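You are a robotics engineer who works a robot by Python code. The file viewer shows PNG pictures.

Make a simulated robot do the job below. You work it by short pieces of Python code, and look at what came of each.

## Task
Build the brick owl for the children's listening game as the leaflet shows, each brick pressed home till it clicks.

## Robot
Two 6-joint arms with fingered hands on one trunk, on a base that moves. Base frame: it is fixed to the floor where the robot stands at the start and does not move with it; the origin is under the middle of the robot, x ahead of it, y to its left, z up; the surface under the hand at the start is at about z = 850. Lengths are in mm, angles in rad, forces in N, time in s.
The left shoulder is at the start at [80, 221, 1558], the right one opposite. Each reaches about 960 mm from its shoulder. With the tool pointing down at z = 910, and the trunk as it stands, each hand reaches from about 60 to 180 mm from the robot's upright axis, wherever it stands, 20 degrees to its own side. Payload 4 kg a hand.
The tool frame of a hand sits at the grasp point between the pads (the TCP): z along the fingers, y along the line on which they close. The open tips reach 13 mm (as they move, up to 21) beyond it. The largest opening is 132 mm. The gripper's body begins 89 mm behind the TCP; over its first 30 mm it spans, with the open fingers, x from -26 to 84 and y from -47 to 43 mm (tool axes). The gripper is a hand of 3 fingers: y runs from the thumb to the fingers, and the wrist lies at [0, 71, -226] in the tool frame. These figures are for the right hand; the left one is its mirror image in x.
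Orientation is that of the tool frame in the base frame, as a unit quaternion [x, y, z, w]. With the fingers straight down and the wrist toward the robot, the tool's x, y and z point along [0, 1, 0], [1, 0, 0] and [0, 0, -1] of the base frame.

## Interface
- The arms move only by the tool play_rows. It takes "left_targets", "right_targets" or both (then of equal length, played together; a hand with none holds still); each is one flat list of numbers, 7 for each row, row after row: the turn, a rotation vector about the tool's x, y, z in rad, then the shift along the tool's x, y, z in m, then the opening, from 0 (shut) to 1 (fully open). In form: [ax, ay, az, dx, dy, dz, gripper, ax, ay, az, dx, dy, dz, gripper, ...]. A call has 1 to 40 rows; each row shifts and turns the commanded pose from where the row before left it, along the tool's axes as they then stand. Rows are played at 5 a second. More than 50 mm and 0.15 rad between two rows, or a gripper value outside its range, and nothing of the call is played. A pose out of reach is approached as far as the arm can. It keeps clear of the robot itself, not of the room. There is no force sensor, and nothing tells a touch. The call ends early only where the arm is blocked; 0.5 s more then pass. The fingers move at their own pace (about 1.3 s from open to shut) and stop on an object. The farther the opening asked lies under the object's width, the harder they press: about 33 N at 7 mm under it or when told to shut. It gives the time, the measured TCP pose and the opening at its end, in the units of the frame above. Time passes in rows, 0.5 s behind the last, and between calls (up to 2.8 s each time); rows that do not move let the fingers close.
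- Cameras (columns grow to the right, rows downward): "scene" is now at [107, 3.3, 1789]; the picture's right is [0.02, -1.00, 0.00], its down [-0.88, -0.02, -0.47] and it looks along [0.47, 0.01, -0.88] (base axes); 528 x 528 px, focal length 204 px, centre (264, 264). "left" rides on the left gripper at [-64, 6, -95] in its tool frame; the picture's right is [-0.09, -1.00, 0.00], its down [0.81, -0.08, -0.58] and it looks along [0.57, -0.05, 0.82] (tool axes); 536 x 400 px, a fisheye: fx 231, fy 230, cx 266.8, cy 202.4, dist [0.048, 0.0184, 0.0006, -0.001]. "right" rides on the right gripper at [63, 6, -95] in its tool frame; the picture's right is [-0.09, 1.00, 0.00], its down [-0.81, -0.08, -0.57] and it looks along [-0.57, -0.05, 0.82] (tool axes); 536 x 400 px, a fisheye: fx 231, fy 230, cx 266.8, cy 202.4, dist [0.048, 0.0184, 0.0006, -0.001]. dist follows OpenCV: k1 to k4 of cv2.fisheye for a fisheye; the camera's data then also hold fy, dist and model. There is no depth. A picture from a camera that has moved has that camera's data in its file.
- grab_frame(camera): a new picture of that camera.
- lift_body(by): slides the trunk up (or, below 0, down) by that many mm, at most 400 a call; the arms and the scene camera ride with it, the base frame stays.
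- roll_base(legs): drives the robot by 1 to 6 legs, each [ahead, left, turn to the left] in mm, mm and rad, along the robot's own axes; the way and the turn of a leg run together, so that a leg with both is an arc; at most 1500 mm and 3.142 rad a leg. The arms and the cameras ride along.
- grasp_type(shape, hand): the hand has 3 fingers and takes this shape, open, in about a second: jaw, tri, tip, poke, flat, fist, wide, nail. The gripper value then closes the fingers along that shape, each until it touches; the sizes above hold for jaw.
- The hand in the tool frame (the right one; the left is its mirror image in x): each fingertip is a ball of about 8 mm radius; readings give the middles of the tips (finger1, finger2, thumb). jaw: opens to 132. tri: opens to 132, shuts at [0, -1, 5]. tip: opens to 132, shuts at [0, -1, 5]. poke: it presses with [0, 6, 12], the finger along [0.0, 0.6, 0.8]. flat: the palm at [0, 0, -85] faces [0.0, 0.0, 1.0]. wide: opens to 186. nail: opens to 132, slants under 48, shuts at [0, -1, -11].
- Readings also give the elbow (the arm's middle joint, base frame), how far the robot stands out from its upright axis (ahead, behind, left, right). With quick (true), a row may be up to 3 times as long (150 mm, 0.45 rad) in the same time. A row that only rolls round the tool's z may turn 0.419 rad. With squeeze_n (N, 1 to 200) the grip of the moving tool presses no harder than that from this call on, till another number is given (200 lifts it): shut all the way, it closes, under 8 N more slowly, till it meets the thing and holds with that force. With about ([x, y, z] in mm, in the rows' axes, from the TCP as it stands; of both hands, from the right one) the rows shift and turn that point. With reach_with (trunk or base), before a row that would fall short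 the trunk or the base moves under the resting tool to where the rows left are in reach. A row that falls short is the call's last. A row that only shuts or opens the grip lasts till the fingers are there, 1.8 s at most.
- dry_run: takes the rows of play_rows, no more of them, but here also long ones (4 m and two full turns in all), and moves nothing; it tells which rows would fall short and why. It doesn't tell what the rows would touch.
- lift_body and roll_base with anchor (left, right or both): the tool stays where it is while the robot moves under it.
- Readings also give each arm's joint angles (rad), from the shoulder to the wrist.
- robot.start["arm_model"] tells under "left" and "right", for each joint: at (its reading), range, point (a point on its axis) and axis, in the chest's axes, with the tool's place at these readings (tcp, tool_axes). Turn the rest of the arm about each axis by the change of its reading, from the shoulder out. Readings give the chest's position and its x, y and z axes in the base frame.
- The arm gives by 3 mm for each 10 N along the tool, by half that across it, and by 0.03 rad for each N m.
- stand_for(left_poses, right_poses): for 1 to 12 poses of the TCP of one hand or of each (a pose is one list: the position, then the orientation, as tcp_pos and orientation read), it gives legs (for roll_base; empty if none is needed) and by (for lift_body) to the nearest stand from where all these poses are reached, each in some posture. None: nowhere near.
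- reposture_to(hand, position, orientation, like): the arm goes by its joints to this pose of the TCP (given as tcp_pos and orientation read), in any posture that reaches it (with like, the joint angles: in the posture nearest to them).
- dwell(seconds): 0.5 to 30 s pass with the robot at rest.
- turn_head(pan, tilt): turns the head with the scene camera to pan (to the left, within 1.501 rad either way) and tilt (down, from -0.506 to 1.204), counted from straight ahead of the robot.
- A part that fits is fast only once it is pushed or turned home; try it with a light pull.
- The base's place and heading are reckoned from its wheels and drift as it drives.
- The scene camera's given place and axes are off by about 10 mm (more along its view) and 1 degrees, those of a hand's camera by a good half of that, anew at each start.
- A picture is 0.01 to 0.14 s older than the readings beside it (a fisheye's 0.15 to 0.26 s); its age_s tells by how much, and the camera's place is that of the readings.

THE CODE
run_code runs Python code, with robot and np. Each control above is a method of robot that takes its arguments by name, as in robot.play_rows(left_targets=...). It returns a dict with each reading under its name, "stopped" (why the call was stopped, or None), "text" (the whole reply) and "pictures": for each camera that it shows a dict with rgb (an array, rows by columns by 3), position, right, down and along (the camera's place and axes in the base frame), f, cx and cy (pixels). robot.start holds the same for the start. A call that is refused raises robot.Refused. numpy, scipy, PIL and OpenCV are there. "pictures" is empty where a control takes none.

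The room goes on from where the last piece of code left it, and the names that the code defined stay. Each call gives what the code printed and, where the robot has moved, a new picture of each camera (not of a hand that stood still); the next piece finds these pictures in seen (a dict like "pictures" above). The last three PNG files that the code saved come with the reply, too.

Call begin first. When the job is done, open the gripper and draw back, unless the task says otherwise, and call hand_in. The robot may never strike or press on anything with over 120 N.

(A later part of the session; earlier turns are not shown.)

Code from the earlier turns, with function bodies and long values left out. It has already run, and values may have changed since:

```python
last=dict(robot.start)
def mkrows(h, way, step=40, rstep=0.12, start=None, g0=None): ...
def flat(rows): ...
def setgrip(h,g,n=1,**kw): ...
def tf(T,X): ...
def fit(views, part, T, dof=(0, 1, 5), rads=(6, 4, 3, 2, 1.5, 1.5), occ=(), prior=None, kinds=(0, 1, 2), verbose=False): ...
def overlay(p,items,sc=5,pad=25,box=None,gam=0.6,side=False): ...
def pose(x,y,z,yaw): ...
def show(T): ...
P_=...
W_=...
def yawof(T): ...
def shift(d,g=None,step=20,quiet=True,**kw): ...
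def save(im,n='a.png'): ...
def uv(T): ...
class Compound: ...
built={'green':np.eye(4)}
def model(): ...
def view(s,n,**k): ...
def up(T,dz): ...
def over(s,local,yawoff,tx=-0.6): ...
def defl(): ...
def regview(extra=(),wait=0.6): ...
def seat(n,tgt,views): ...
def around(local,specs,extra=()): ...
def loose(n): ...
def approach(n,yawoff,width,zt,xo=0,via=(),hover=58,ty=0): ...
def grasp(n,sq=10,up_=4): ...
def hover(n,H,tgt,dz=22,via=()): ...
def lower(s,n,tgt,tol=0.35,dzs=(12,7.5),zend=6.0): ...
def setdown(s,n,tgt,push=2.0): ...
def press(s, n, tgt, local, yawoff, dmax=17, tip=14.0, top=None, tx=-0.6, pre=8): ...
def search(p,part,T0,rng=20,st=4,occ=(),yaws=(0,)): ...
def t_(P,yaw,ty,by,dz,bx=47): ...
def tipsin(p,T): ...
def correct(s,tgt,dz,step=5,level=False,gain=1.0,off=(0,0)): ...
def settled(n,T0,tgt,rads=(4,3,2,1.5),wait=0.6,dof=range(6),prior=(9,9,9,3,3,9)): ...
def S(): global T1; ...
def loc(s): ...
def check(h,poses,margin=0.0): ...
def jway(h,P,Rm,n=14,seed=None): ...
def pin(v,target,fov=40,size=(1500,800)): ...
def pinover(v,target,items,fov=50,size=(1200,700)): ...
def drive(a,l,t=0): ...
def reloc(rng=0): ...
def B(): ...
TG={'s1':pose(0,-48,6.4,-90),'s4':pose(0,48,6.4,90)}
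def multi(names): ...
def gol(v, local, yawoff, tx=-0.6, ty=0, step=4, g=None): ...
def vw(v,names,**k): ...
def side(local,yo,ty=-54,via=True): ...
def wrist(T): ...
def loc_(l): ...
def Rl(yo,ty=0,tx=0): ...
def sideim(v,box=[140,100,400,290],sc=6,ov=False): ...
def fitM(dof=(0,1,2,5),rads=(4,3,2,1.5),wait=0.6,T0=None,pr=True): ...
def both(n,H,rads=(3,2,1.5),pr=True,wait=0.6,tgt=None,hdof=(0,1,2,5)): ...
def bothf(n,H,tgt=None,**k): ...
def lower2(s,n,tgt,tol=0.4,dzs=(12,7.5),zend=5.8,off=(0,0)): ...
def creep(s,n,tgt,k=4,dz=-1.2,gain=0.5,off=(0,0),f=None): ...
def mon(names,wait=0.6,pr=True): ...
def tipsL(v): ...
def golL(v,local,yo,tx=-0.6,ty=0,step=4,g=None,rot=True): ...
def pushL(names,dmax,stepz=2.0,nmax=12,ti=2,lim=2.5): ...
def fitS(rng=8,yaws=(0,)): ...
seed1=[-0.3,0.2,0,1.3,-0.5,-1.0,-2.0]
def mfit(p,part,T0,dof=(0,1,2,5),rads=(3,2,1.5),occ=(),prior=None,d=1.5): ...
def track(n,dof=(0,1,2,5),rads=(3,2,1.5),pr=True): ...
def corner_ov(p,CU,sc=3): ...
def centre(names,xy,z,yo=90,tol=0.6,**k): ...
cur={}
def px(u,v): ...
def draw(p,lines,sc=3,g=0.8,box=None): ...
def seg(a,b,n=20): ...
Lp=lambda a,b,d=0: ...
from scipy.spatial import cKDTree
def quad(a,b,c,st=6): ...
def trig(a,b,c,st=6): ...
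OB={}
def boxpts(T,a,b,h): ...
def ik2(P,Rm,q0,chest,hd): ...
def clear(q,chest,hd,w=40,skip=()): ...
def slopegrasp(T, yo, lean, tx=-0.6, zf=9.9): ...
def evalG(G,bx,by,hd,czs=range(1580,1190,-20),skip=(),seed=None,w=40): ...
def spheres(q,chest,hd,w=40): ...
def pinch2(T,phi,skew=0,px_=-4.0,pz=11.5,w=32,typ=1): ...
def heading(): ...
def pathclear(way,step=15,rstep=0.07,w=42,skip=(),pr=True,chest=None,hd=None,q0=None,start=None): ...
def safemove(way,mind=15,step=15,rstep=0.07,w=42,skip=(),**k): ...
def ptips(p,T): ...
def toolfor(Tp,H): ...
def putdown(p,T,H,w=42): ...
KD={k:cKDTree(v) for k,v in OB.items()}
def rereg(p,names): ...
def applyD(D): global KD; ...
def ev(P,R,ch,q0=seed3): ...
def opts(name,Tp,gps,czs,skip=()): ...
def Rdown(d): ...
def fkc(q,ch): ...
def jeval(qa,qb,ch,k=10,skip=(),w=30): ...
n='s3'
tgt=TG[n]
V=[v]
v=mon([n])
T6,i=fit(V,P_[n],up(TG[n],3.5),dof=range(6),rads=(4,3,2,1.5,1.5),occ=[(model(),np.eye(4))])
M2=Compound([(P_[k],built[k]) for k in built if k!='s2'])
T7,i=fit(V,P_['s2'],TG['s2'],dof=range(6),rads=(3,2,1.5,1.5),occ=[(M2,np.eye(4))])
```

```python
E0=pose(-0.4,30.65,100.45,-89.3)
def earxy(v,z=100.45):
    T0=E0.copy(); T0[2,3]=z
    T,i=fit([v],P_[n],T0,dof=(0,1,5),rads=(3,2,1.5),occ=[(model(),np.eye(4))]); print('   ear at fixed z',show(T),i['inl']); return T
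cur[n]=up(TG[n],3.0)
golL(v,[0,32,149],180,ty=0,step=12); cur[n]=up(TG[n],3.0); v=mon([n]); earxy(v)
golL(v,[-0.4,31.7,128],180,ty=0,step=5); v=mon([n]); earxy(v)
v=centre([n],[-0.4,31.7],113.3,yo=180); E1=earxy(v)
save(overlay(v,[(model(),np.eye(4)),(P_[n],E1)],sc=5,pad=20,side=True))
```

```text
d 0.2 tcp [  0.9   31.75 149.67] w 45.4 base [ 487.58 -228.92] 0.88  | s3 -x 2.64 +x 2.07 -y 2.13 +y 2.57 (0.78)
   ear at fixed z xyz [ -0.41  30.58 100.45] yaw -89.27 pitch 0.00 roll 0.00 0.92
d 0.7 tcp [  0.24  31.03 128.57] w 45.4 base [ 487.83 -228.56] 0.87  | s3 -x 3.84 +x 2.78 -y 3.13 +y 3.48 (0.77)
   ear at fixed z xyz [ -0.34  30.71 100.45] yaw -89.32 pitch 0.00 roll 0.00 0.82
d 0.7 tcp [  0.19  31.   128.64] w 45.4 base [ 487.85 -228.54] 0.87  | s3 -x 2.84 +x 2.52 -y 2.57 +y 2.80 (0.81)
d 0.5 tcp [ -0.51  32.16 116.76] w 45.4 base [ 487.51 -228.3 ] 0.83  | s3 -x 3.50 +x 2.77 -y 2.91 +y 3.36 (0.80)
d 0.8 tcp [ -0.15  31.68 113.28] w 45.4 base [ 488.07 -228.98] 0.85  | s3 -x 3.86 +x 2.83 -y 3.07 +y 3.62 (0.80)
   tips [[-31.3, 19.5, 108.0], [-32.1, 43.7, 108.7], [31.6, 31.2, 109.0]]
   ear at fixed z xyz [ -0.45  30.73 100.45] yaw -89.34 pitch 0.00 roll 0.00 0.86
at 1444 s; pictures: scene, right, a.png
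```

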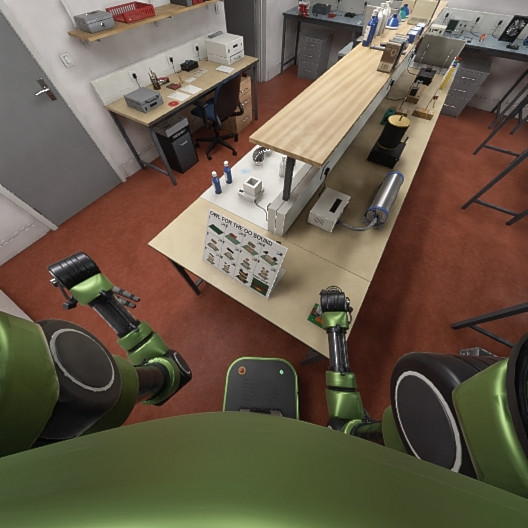

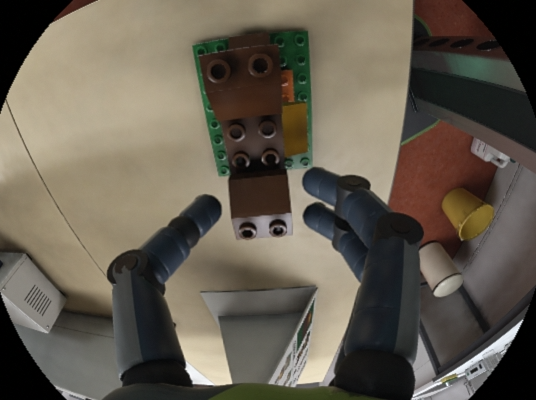

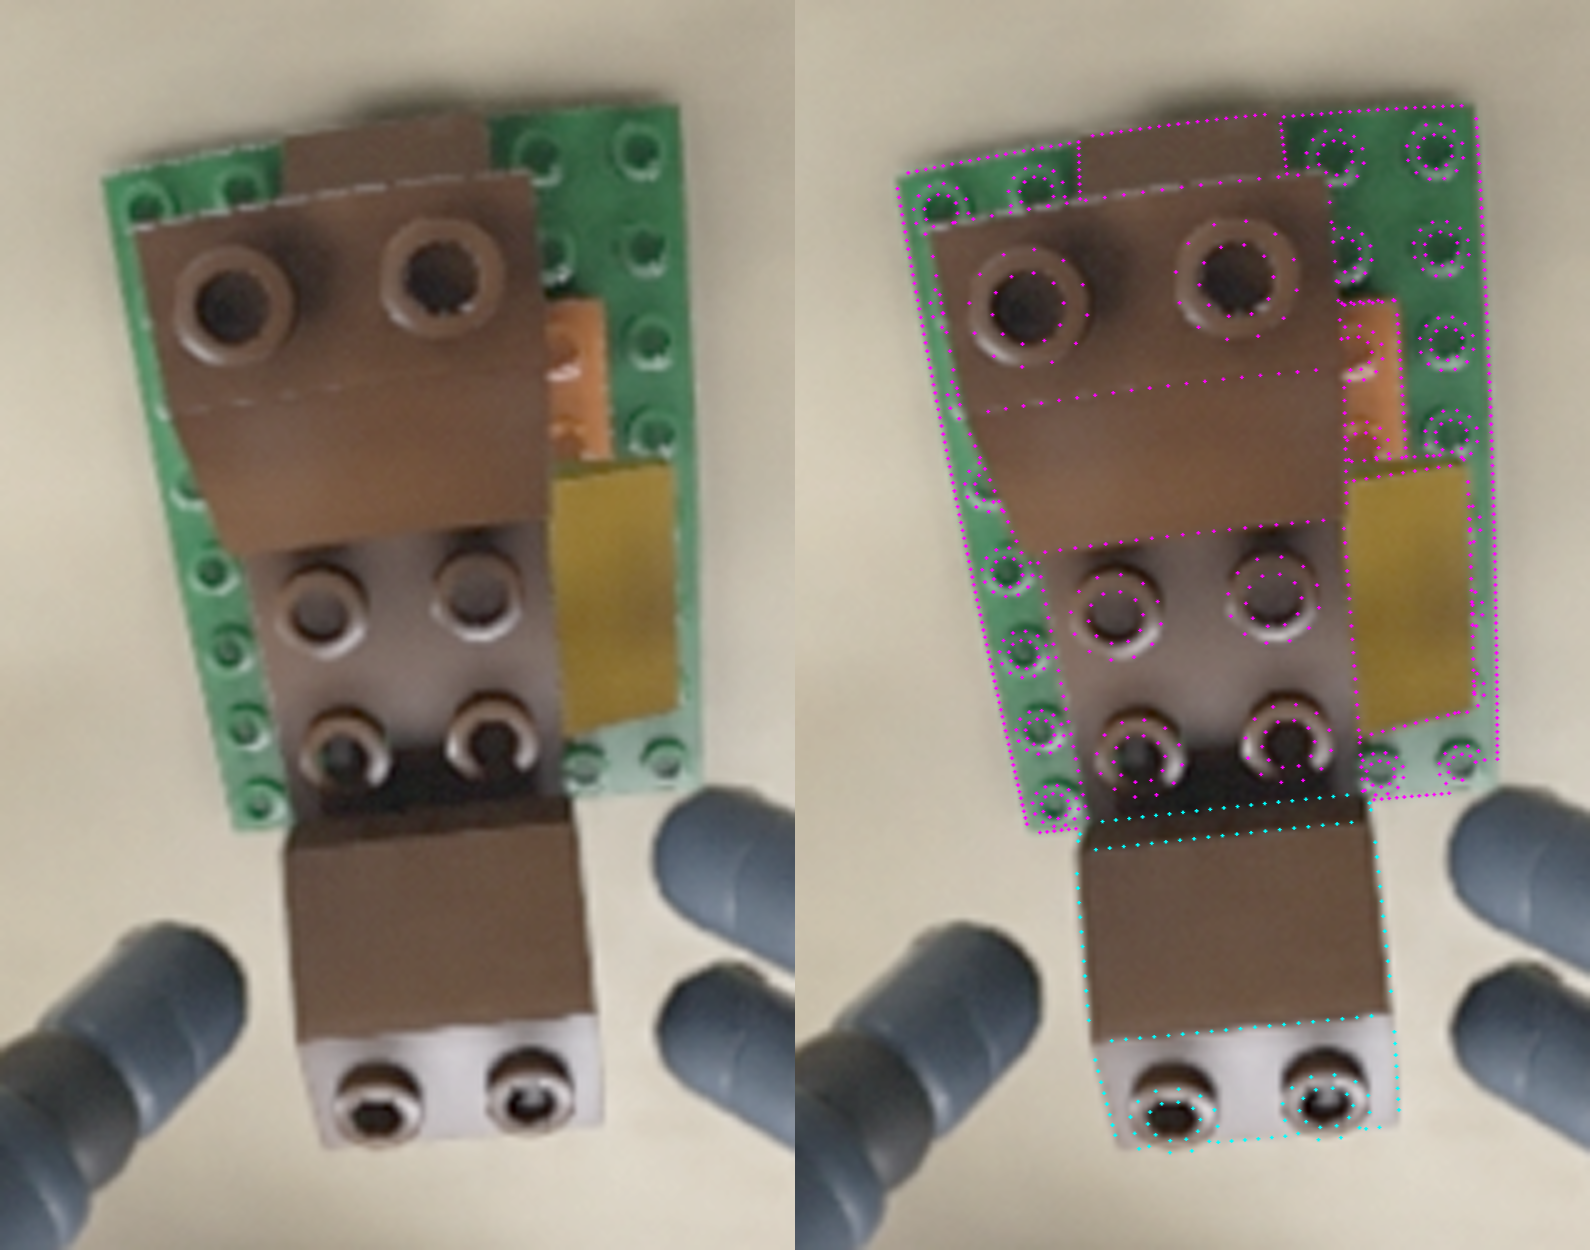

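```python
setgrip('right',0.0,squeeze_n=10); v=mon([n]); E1=earxy(v); print(tipsL(v).round(1).tolist())
H=np.linalg.inv(v['L'])@E1; print(H[:3,3])
shift([0,0,1.3],step=1.3); s=bothf(n,H,tgt=tgt)
for k in range(6):
    correct(s,tgt,5.6,step=3,gain=0.6); s=bothf(n,s['H'],tgt=tgt)
    if np.abs(s['err'][:2,3]).max()<0.35 and abs(yawof(s['err']))<0.6: break
save(view(s,n,sc=5,box=[180,90,360,260]))
```

```text
d 0.7 tcp [ -0.13  31.64 113.34] w 28.5 base [ 488.07 -228.96] 0.85  | s3 -x 4.06 +x 3.59 -y 3.30 +y 4.35 (0.77)
   ear at fixed z xyz [ -0.39  31.27 100.45] yaw -87.49 pitch 0.00 roll 0.00 0.87
[[-20.9, 19.5, 108.9], [-21.9, 43.5, 109.2], [21.6, 32.1, 110.0]]
[ 0.42  0.03 12.89]
cmdz 963.1 err xyz [-0.51 -0.72  5.34] yaw 2.84 pitch 0.00 roll -0.02 (all [-0.37 -0.75  5.39] )| base [ 488.27 -228.86  849.49] -7.15 0.83 0.89 | H [ 0.43  0.03 12.89] 0.88 d 0.5
cmdz 963.4 err xyz [-0.69 -0.4   5.91] yaw 1.20 pitch 0.04 roll -0.08 (all [-0.52 -0.4   5.92] )| base [ 487.19 -228.06  849.56] -7.10 0.85 0.84 | H [ 0.44  0.02 12.89] 0.91 d 0.9
cmdz 963.0 err xyz [0.21 0.42 5.49] yaw -0.00 pitch 0.06 roll -0.11 (all [0.39 0.29 5.59] )| base [ 487.17 -228.36  849.05] -7.06 0.86 0.9 | H [ 0.43 -0.11 12.89] 0.91 d 1.2
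cmdz 963.2 err xyz [-0.4  -0.66  5.99] yaw -0.05 pitch 0.06 roll -0.08 (all [-0.26 -0.78  6.16] )| base [ 487.3  -228.13  848.46] -7.05 0.83 0.84 | H [ 0.45 -0.1  12.89] 0.9 d 0.3
cmdz 962.8 err xyz [-0.49 -0.23  5.55] yaw -0.08 pitch 0.06 roll -0.08 (all [-0.37 -0.35  5.71] )| base [ 487.24 -228.09  848.43] -7.05 0.83 0.84 | H [ 0.43 -0.11 12.89] 0.9 d 0.3
cmdz 962.8 err xyz [-0.53 -0.22  5.44] yaw -0.04 pitch 0.04 roll -0.09 (all [-0.43 -0.37  5.7 ] )| base [ 487.21 -228.07  848.43] -7.04 0.85 0.86 | H [ 0.44 -0.1  12.89] 0.88 d 0.3
cmdz 963.0 err xyz [ 0.83 -0.19  5.07] yaw -0.20 pitch 0.06 roll -0.09 (all [ 0.84 -0.29  5.3 ] )| base [ 487.38 -228.44  848.72] -7.10 0.86 0.89 | H [ 0.45 -0.1  12.89] 0.91 d 0.1
at 1454 s; pictures: scene, right, a.png
```

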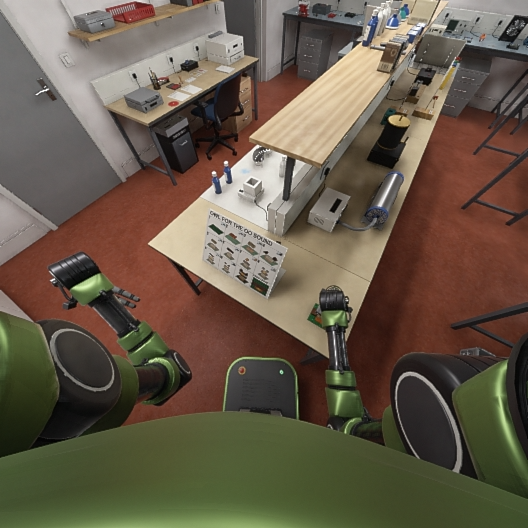

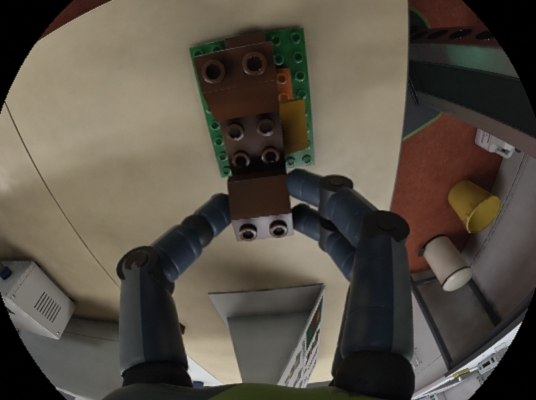

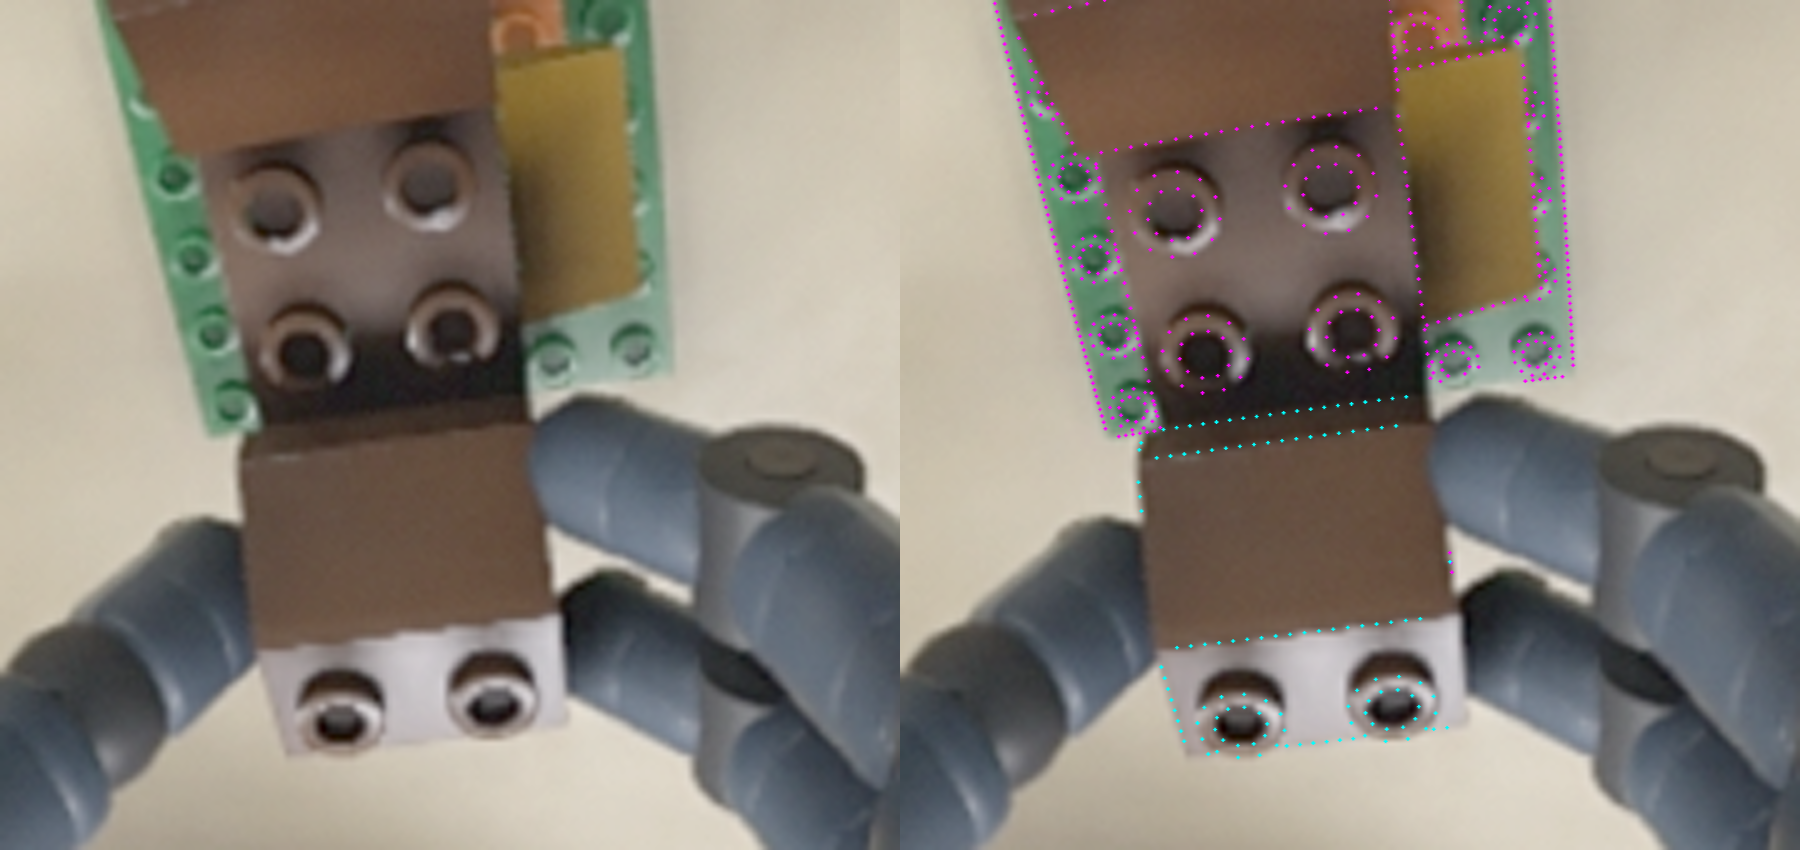

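```python
s=creep(s,n,tgt,k=6,dz=-0.8,off=(0,0.3))
save(view(s,n,sc=5,box=[180,90,360,260]))
```

```text
cmdz 962.2 err xyz [0.53 0.25 4.62] yaw -0.17 pitch 0.06 roll -0.08 (all [0.7  0.12 4.79] )| base [ 487.37 -228.43  848.81] -7.10 0.84 0.85 | H [ 0.43 -0.11 12.89] 0.9 d 0.4
cmdz 961.4 err xyz [-0.48  0.15  4.  ] yaw -0.21 pitch 0.08 roll -0.11 (all [-0.37  0.03  4.26] )| base [ 487.9  -229.45  849.31] -7.05 0.86 0.85 | H [ 0.43 -0.1  12.89] 0.93 d 1.2
cmdz 960.6 err xyz [0.15 0.28 3.77] yaw -0.19 pitch 0.04 roll -0.07 (all [0.23 0.25 3.83] )| base [ 488.01 -228.44  849.09] -7.55 0.87 0.88 | H [ 0.7  -0.98 12.87] 0.95 d 1.0
cmdz 959.8 err xyz [0.12 0.58 2.77] yaw 0.27 pitch 0.02 roll -0.11 (all [0.31 0.35 3.22] )| base [ 489.31 -229.5   849.79] -7.58 0.85 0.84 | H [ 0.5  -1.01 12.87] 0.93 d 2.7
cmdz 959.0 err xyz [0.14 0.59 2.65] yaw 0.14 pitch 0.02 roll -0.10 (all [0.36 0.43 2.94] )| base [ 489.31 -229.53  849.86] -7.55 0.86 0.88 | H [ 0.41 -1.02 12.87] 0.92 d 3.3
cmdz 958.2 err xyz [0.34 0.81 2.09] yaw -0.00 pitch -0.02 roll -0.17 (all [0.47 0.75 2.34] )| base [ 488.24 -228.84  850.16] -7.59 0.86 0.84 | H [ 0.24 -1.05 12.87] 0.91 d 2.4
at 1461 s; pictures: scene, a.png
```

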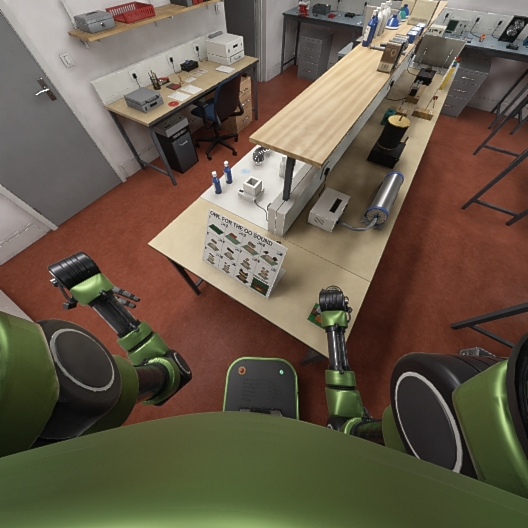

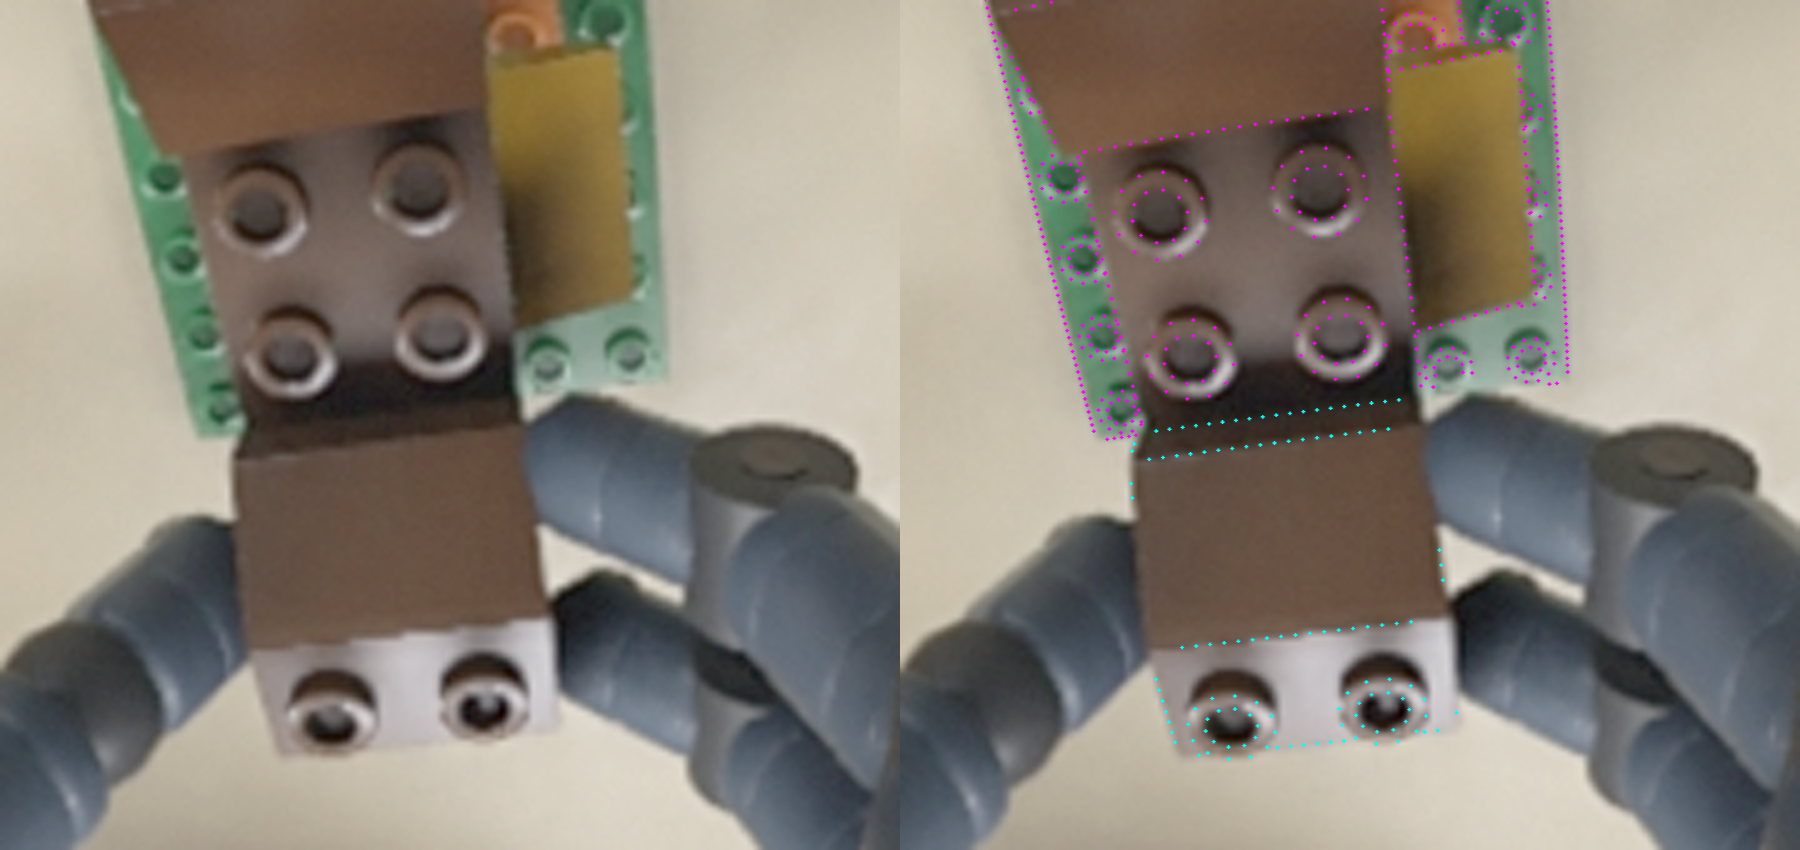

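```python
def earz(pr=True):
    v=mon([n],pr=pr); return v
cur[n]=up(TG[n],3.0)
setgrip('right',0.0,squeeze_n=22); v=earz()
for k in range(7):
    if k==2: setgrip('right',0.0,squeeze_n=35)
    shift([0,0,-1.3],step=1.3); v=earz()
    if defl()>9 : break
print(tipsL(v).round(1).tolist())
save(vw(v,[n],side=True,sc=5))
```

```text
d 0.6 tcp [  0.1   32.98 110.47] w 28.4 base [ 487.82 -228.95] 0.83  | s3 -x 2.64 +x 3.18 -y 2.89 +y 2.94 (0.95)
d 1.7 tcp [  0.06  32.81 110.52] w 28.7 base [ 487.85 -228.81] 0.84  | s3 -x 3.09 +x 3.20 -y 3.04 +y 3.26 (0.92)
d 3.8 tcp [  0.09  32.99 110.11] w 29.1 base [ 488.64 -228.68] 0.83  | s3 -x 3.39 +x 3.26 -y 3.11 +y 3.54 (0.92)
d 4.9 tcp [  0.17  32.91 109.82] w 28.9 base [ 488.67 -228.74] 0.84  | s3 -x 3.15 +x 3.09 -y 2.79 +y 3.45 (0.89)
d 4.3 tcp [  0.15  33.07 107.92] w 29.0 base [ 487.51 -228.06] 0.82  | s3 -x 1.47 +x 1.43 -y 1.05 +y 1.85 (0.90)
d 5.5 tcp [  0.2   33.05 107.15] w 28.9 base [ 489.12 -229.28] 0.84  | s3 -x 0.39 +x 0.91 -y 0.43 +y 0.87 (0.88)
d 6.6 tcp [  0.27  33.04 107.  ] w 28.9 base [ 489.11 -229.29] 0.82  | s3 -x 0.19 +x 0.80 -y 0.43 +y 0.57 (0.85)
d 6.7 tcp [  0.08  33.11 106.72] w 29.5 base [ 489.47 -229.26] 0.85  | s3 -x 0.10 +x 0.66 -y 0.37 +y 0.40 (0.82)
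[[-20.5, 21.8, 102.0], [-21.0, 45.6, 103.4], [22.3, 32.8, 103.5]]
at 1470 s; pictures: scene, right, a.png
```

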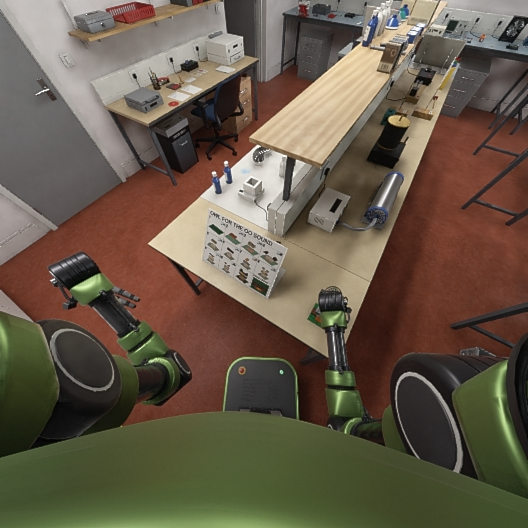

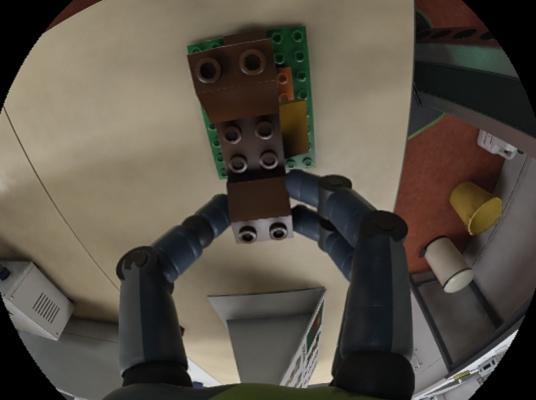

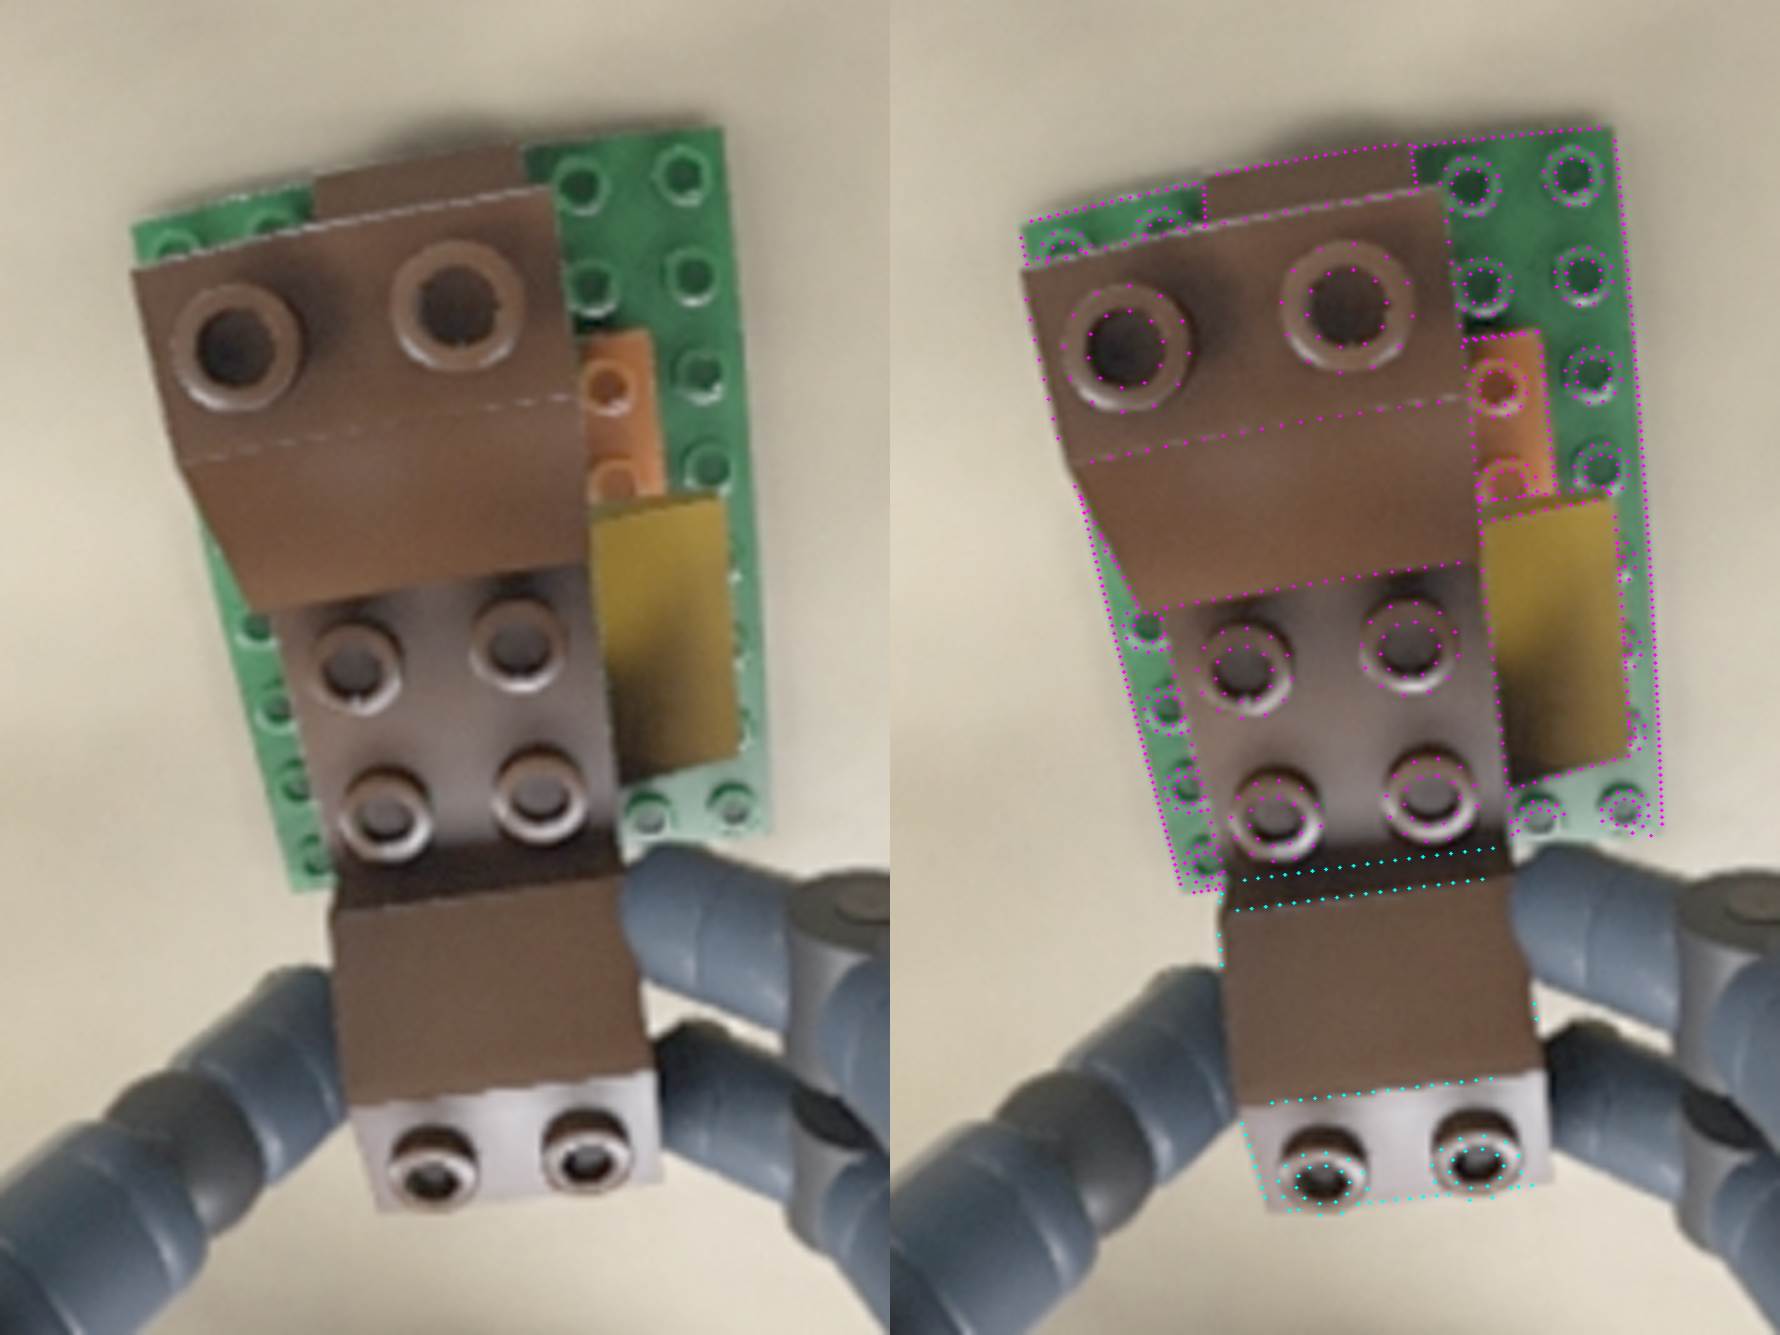

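```python
for k in range(3):
    shift([0,0,-1.3],step=1.3); v=earz()
print(tipsL(v).round(1).tolist())
shift([0,0,defl()-1.5],step=0.8); v=earz()
setgrip('right',0.0,squeeze_n=8)
setgrip('right',46/132,n=4,squeeze_n=200); v=earz(); V=[v]
shift([0,0,10],step=2); v=earz(); V.append(v)
shift([0,0,30],step=6); v=earz(); V.append(v)
save(vw(v,[n],side=True,sc=5))
```

```text
d 7.6 tcp [  0.23  33.21 106.25] w 29.6 base [ 489.1  -228.83] 0.82  | s3 -x 0.08 +x 0.58 -y 0.43 +y 0.22 (0.87)
d 8.1 tcp [  0.27  33.32 105.94] w 29.6 base [ 488.4  -229.52] 0.82  | s3 -x -0.12 +x 0.54 -y 0.41 +y 0.01 (0.86)
d 9.2 tcp [  0.41  33.27 105.69] w 29.4 base [ 488.47 -229.53] 0.83  | s3 -x -0.21 +x 0.42 -y 0.27 +y -0.06 (0.86)
[[-20.2, 21.9, 100.9], [-20.7, 45.8, 102.4], [21.3, 32.6, 102.4]]
d 3.3 tcp [  0.37  33.11 106.67] w 29.3 base [ 488.95 -228.3 ] 0.84  | s3 -x -0.22 +x 0.45 -y 0.31 +y -0.08 (0.86)
d 0.5 tcp [ -0.49  32.87 104.37] w 46.6 base [ 487.18 -229.2 ] 0.84  | s3 -x 0.31 +x 0.65 -y 0.65 +y 0.31 (0.89)
d 2.2 tcp [ -0.4   32.79 113.92] w 46.6 base [ 487.42 -229.49] 0.85  | s3 -x 0.05 +x 0.57 -y 0.38 +y 0.24 (0.80)
d 2.4 tcp [ -0.67  31.65 145.19] w 46.6 base [ 488.19 -229.13] 0.88  | s3 -x 0.23 +x 0.58 -y 0.47 +y 0.35 (0.82)
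at 1483 s; pictures: scene, right, a.png
```

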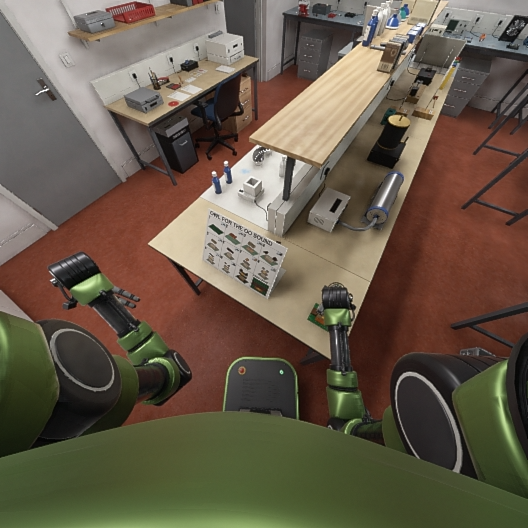

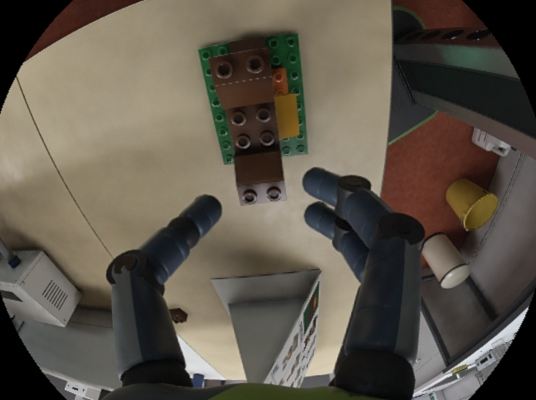

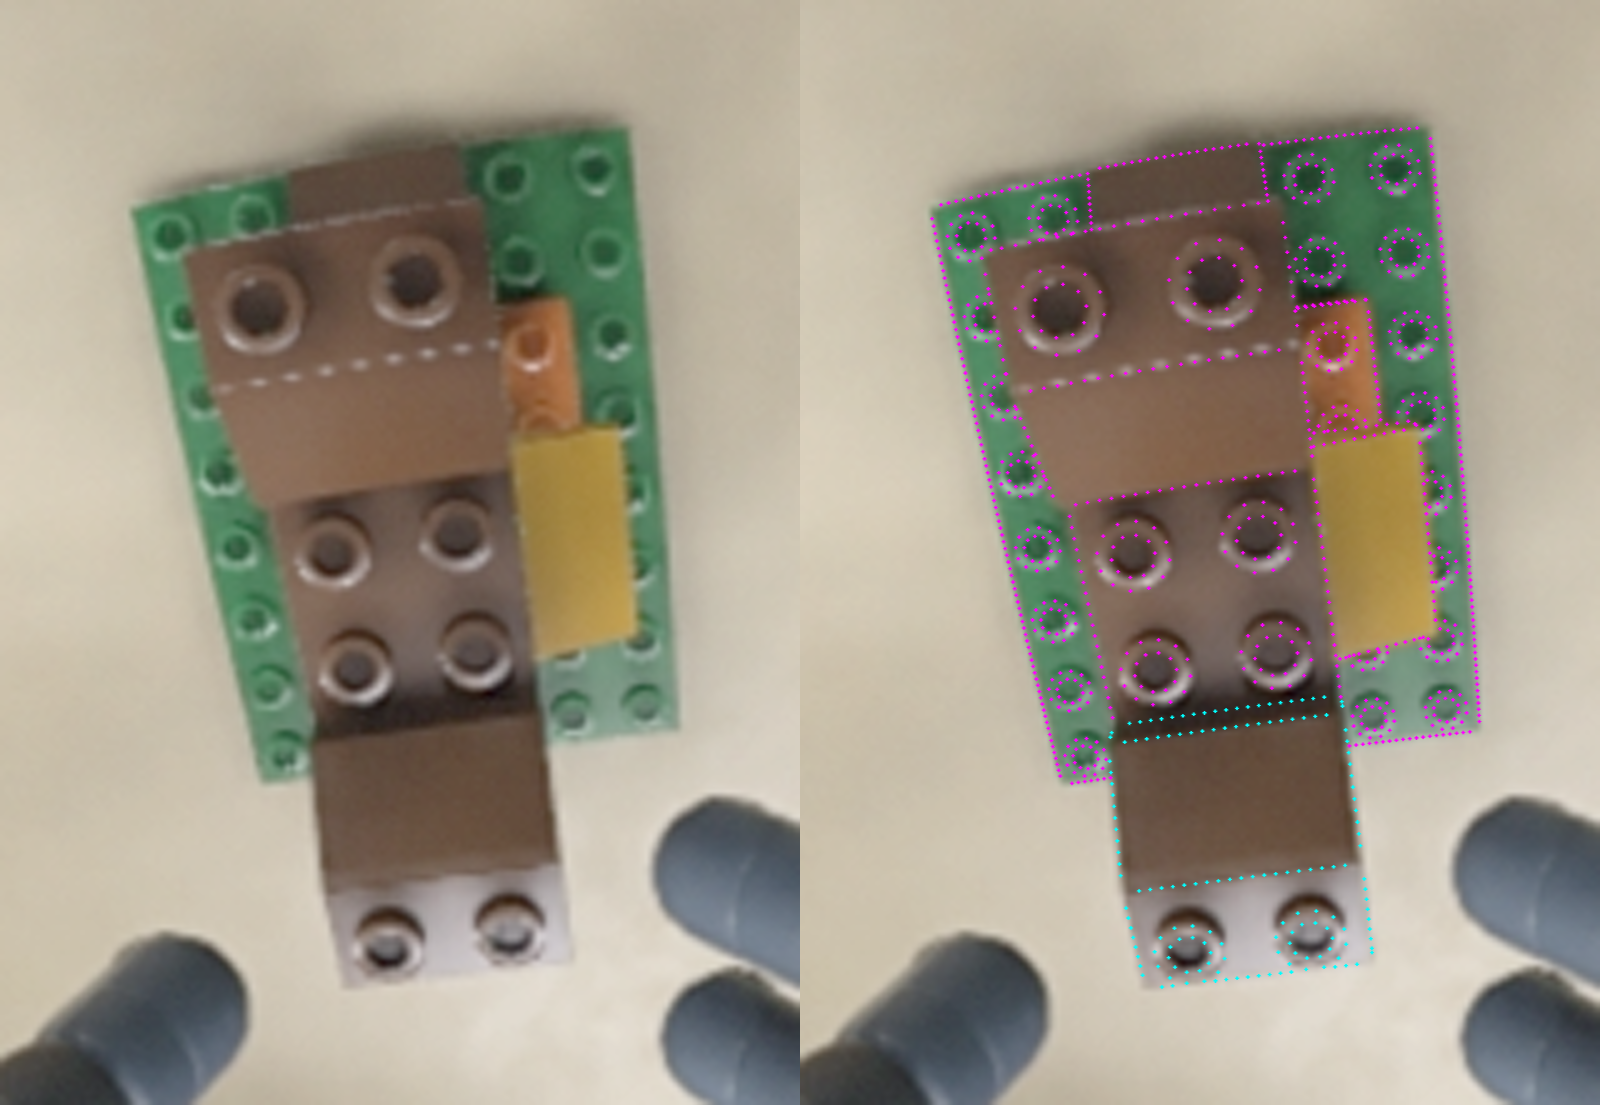

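```python
built['s3']=TG['s3']; cur.clear()
ear=tf(W_['green'],np.array([[x,y,z] for x in (-16,-8,0,8,16) for y in (-16,-24,-32,-40,-48) for z in (100,110,120)],float))
OB['owl']=np.r_[OB['owl'],ear]; KD['owl']=cKDTree(OB['owl'])
shift([0,0,40],step=15)
ch=np.array(last['chest position'],float); hd=heading(); q0=last['right_joint angles']
for yo in (90,105,120,135):
    for ty in (-45,-54):
        R=Rl(yo,ty); d=np.array([np.cos(np.radians(yo+90)),np.sin(np.radians(yo+90)),0])
        P=loc_(d*52+[0,0,100])
        q,e=ik2(P,R,seed1,ch,hd); print(yo,ty,q,round(e,1),clear(q,ch,hd,132)[:2])
```

```text
90 -45 [-0.61 -0.5   0.    1.82 -0.89 -1.78 -0.12] 0.0 [(22, 'owl', 'fingers'), (190, 'board', 'fingers')]
90 -54 [-0.74 -0.49  0.    1.73 -0.95 -1.83  0.09] 0.0 [(23, 'owl', 'thumb'), (190, 'board', 'fingers')]
105 -45 [-0.49 -0.64  0.    1.89 -1.01 -1.44 -0.27] 0.0 [(24, 'owl', 'fingers'), (206, 'board', 'fingers')]
105 -54 [-0.64 -0.64  0.    1.8  -1.09 -1.5  -0.01] 0.0 [(25, 'owl', 'fingers'), (206, 'board', 'fingers')]
120 -45 [-0.05 -0.73  0.    1.92 -1.13 -0.83 -0.56] 0.0 [(32, 'owl', 'thumb'), (225, 'board', 'fingers')]
120 -54 [-0.07 -0.75  0.    1.83 -1.38 -0.77 -0.2 ] 0.0 [(31, 'owl', 'thumb'), (226, 'board', 'fingers')]
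135 -45 [ 0.66 -0.72  0.    1.91  0.19 -0.21 -2.35] 0.0 [(30, 'owl', 'thumb'), (246, 'board', 'fingers')]
135 -54 [ 0.9  -0.71  0.    1.82 -1.69  0.32 -0.48] 0.0 [(29, 'owl', 'thumb'), (247, 'board', 'fingers')]
at 1484 s; pictures: scene, right
```

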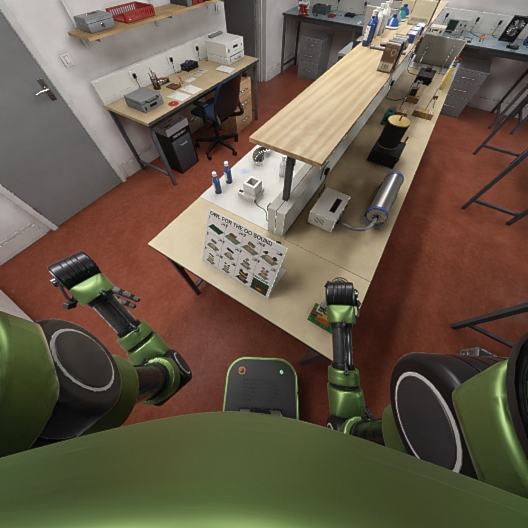

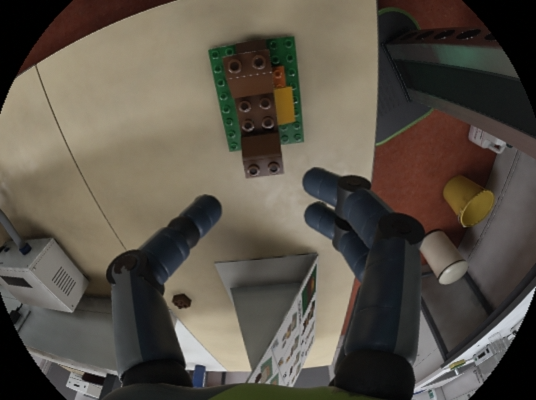

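```python
shift([0,0,25],step=15); setgrip('right',1.0,n=3)
Rv_=Rl(105,-50)
way=[(loc_([-30,10,215]),Rl(140,-8)),(loc_([-60,-14,210]),Rl(108,-22)),(loc_([-62,-16,200]),Rv_),(loc_([-62,-16,150]),Rv_)]
rows,poses,g=mkrows('right',way,20,0.09); print(len(rows)); print(robot.dry_run(right_targets=flat(rows[:40]))['text'][:400])
safemove(way,w=132,mind=20,step=20,rstep=0.09)
p,Tb=fitS()
save(sideim(p,box=[170,90,370,290],sc=7))
```

```text
24
every row is in reach
right fingertips at the last pose, as now bent (base frame): [[410.0, -166.0, 988.0], [425.0, -164.0, 1007.0], [437.0, -312.0, 998.0]]
ik 0.0 q4min 2.03 q6 -1.72..-1.33 q7 -2.51..-0.18 [((42, 'thumb', [425.0, -237.0, 1000.0]), 'owl'), ((219, 'fingers', [425.0, -237.0, 1000.0]), 'board'), ((307, 'fingers', [425.0, -237.0, 1000.0]), 'ribs'), ((366, 'hand', [489.0, -198.0, 1059.0]), 'shelf')]
right t 1491.3 pos [ 424.1 -240.3 1002.4] err [-0.53 -3.42  2.21] rot err(deg) [-0.04 -0.05  0.22] w 131.8
t 1491.9 green xyz [ 488.23 -229.26  849.35] yaw -7.70 pitch 0.00 roll 0.00 0.7
at 1492 s; pictures: scene, right, a.png
```

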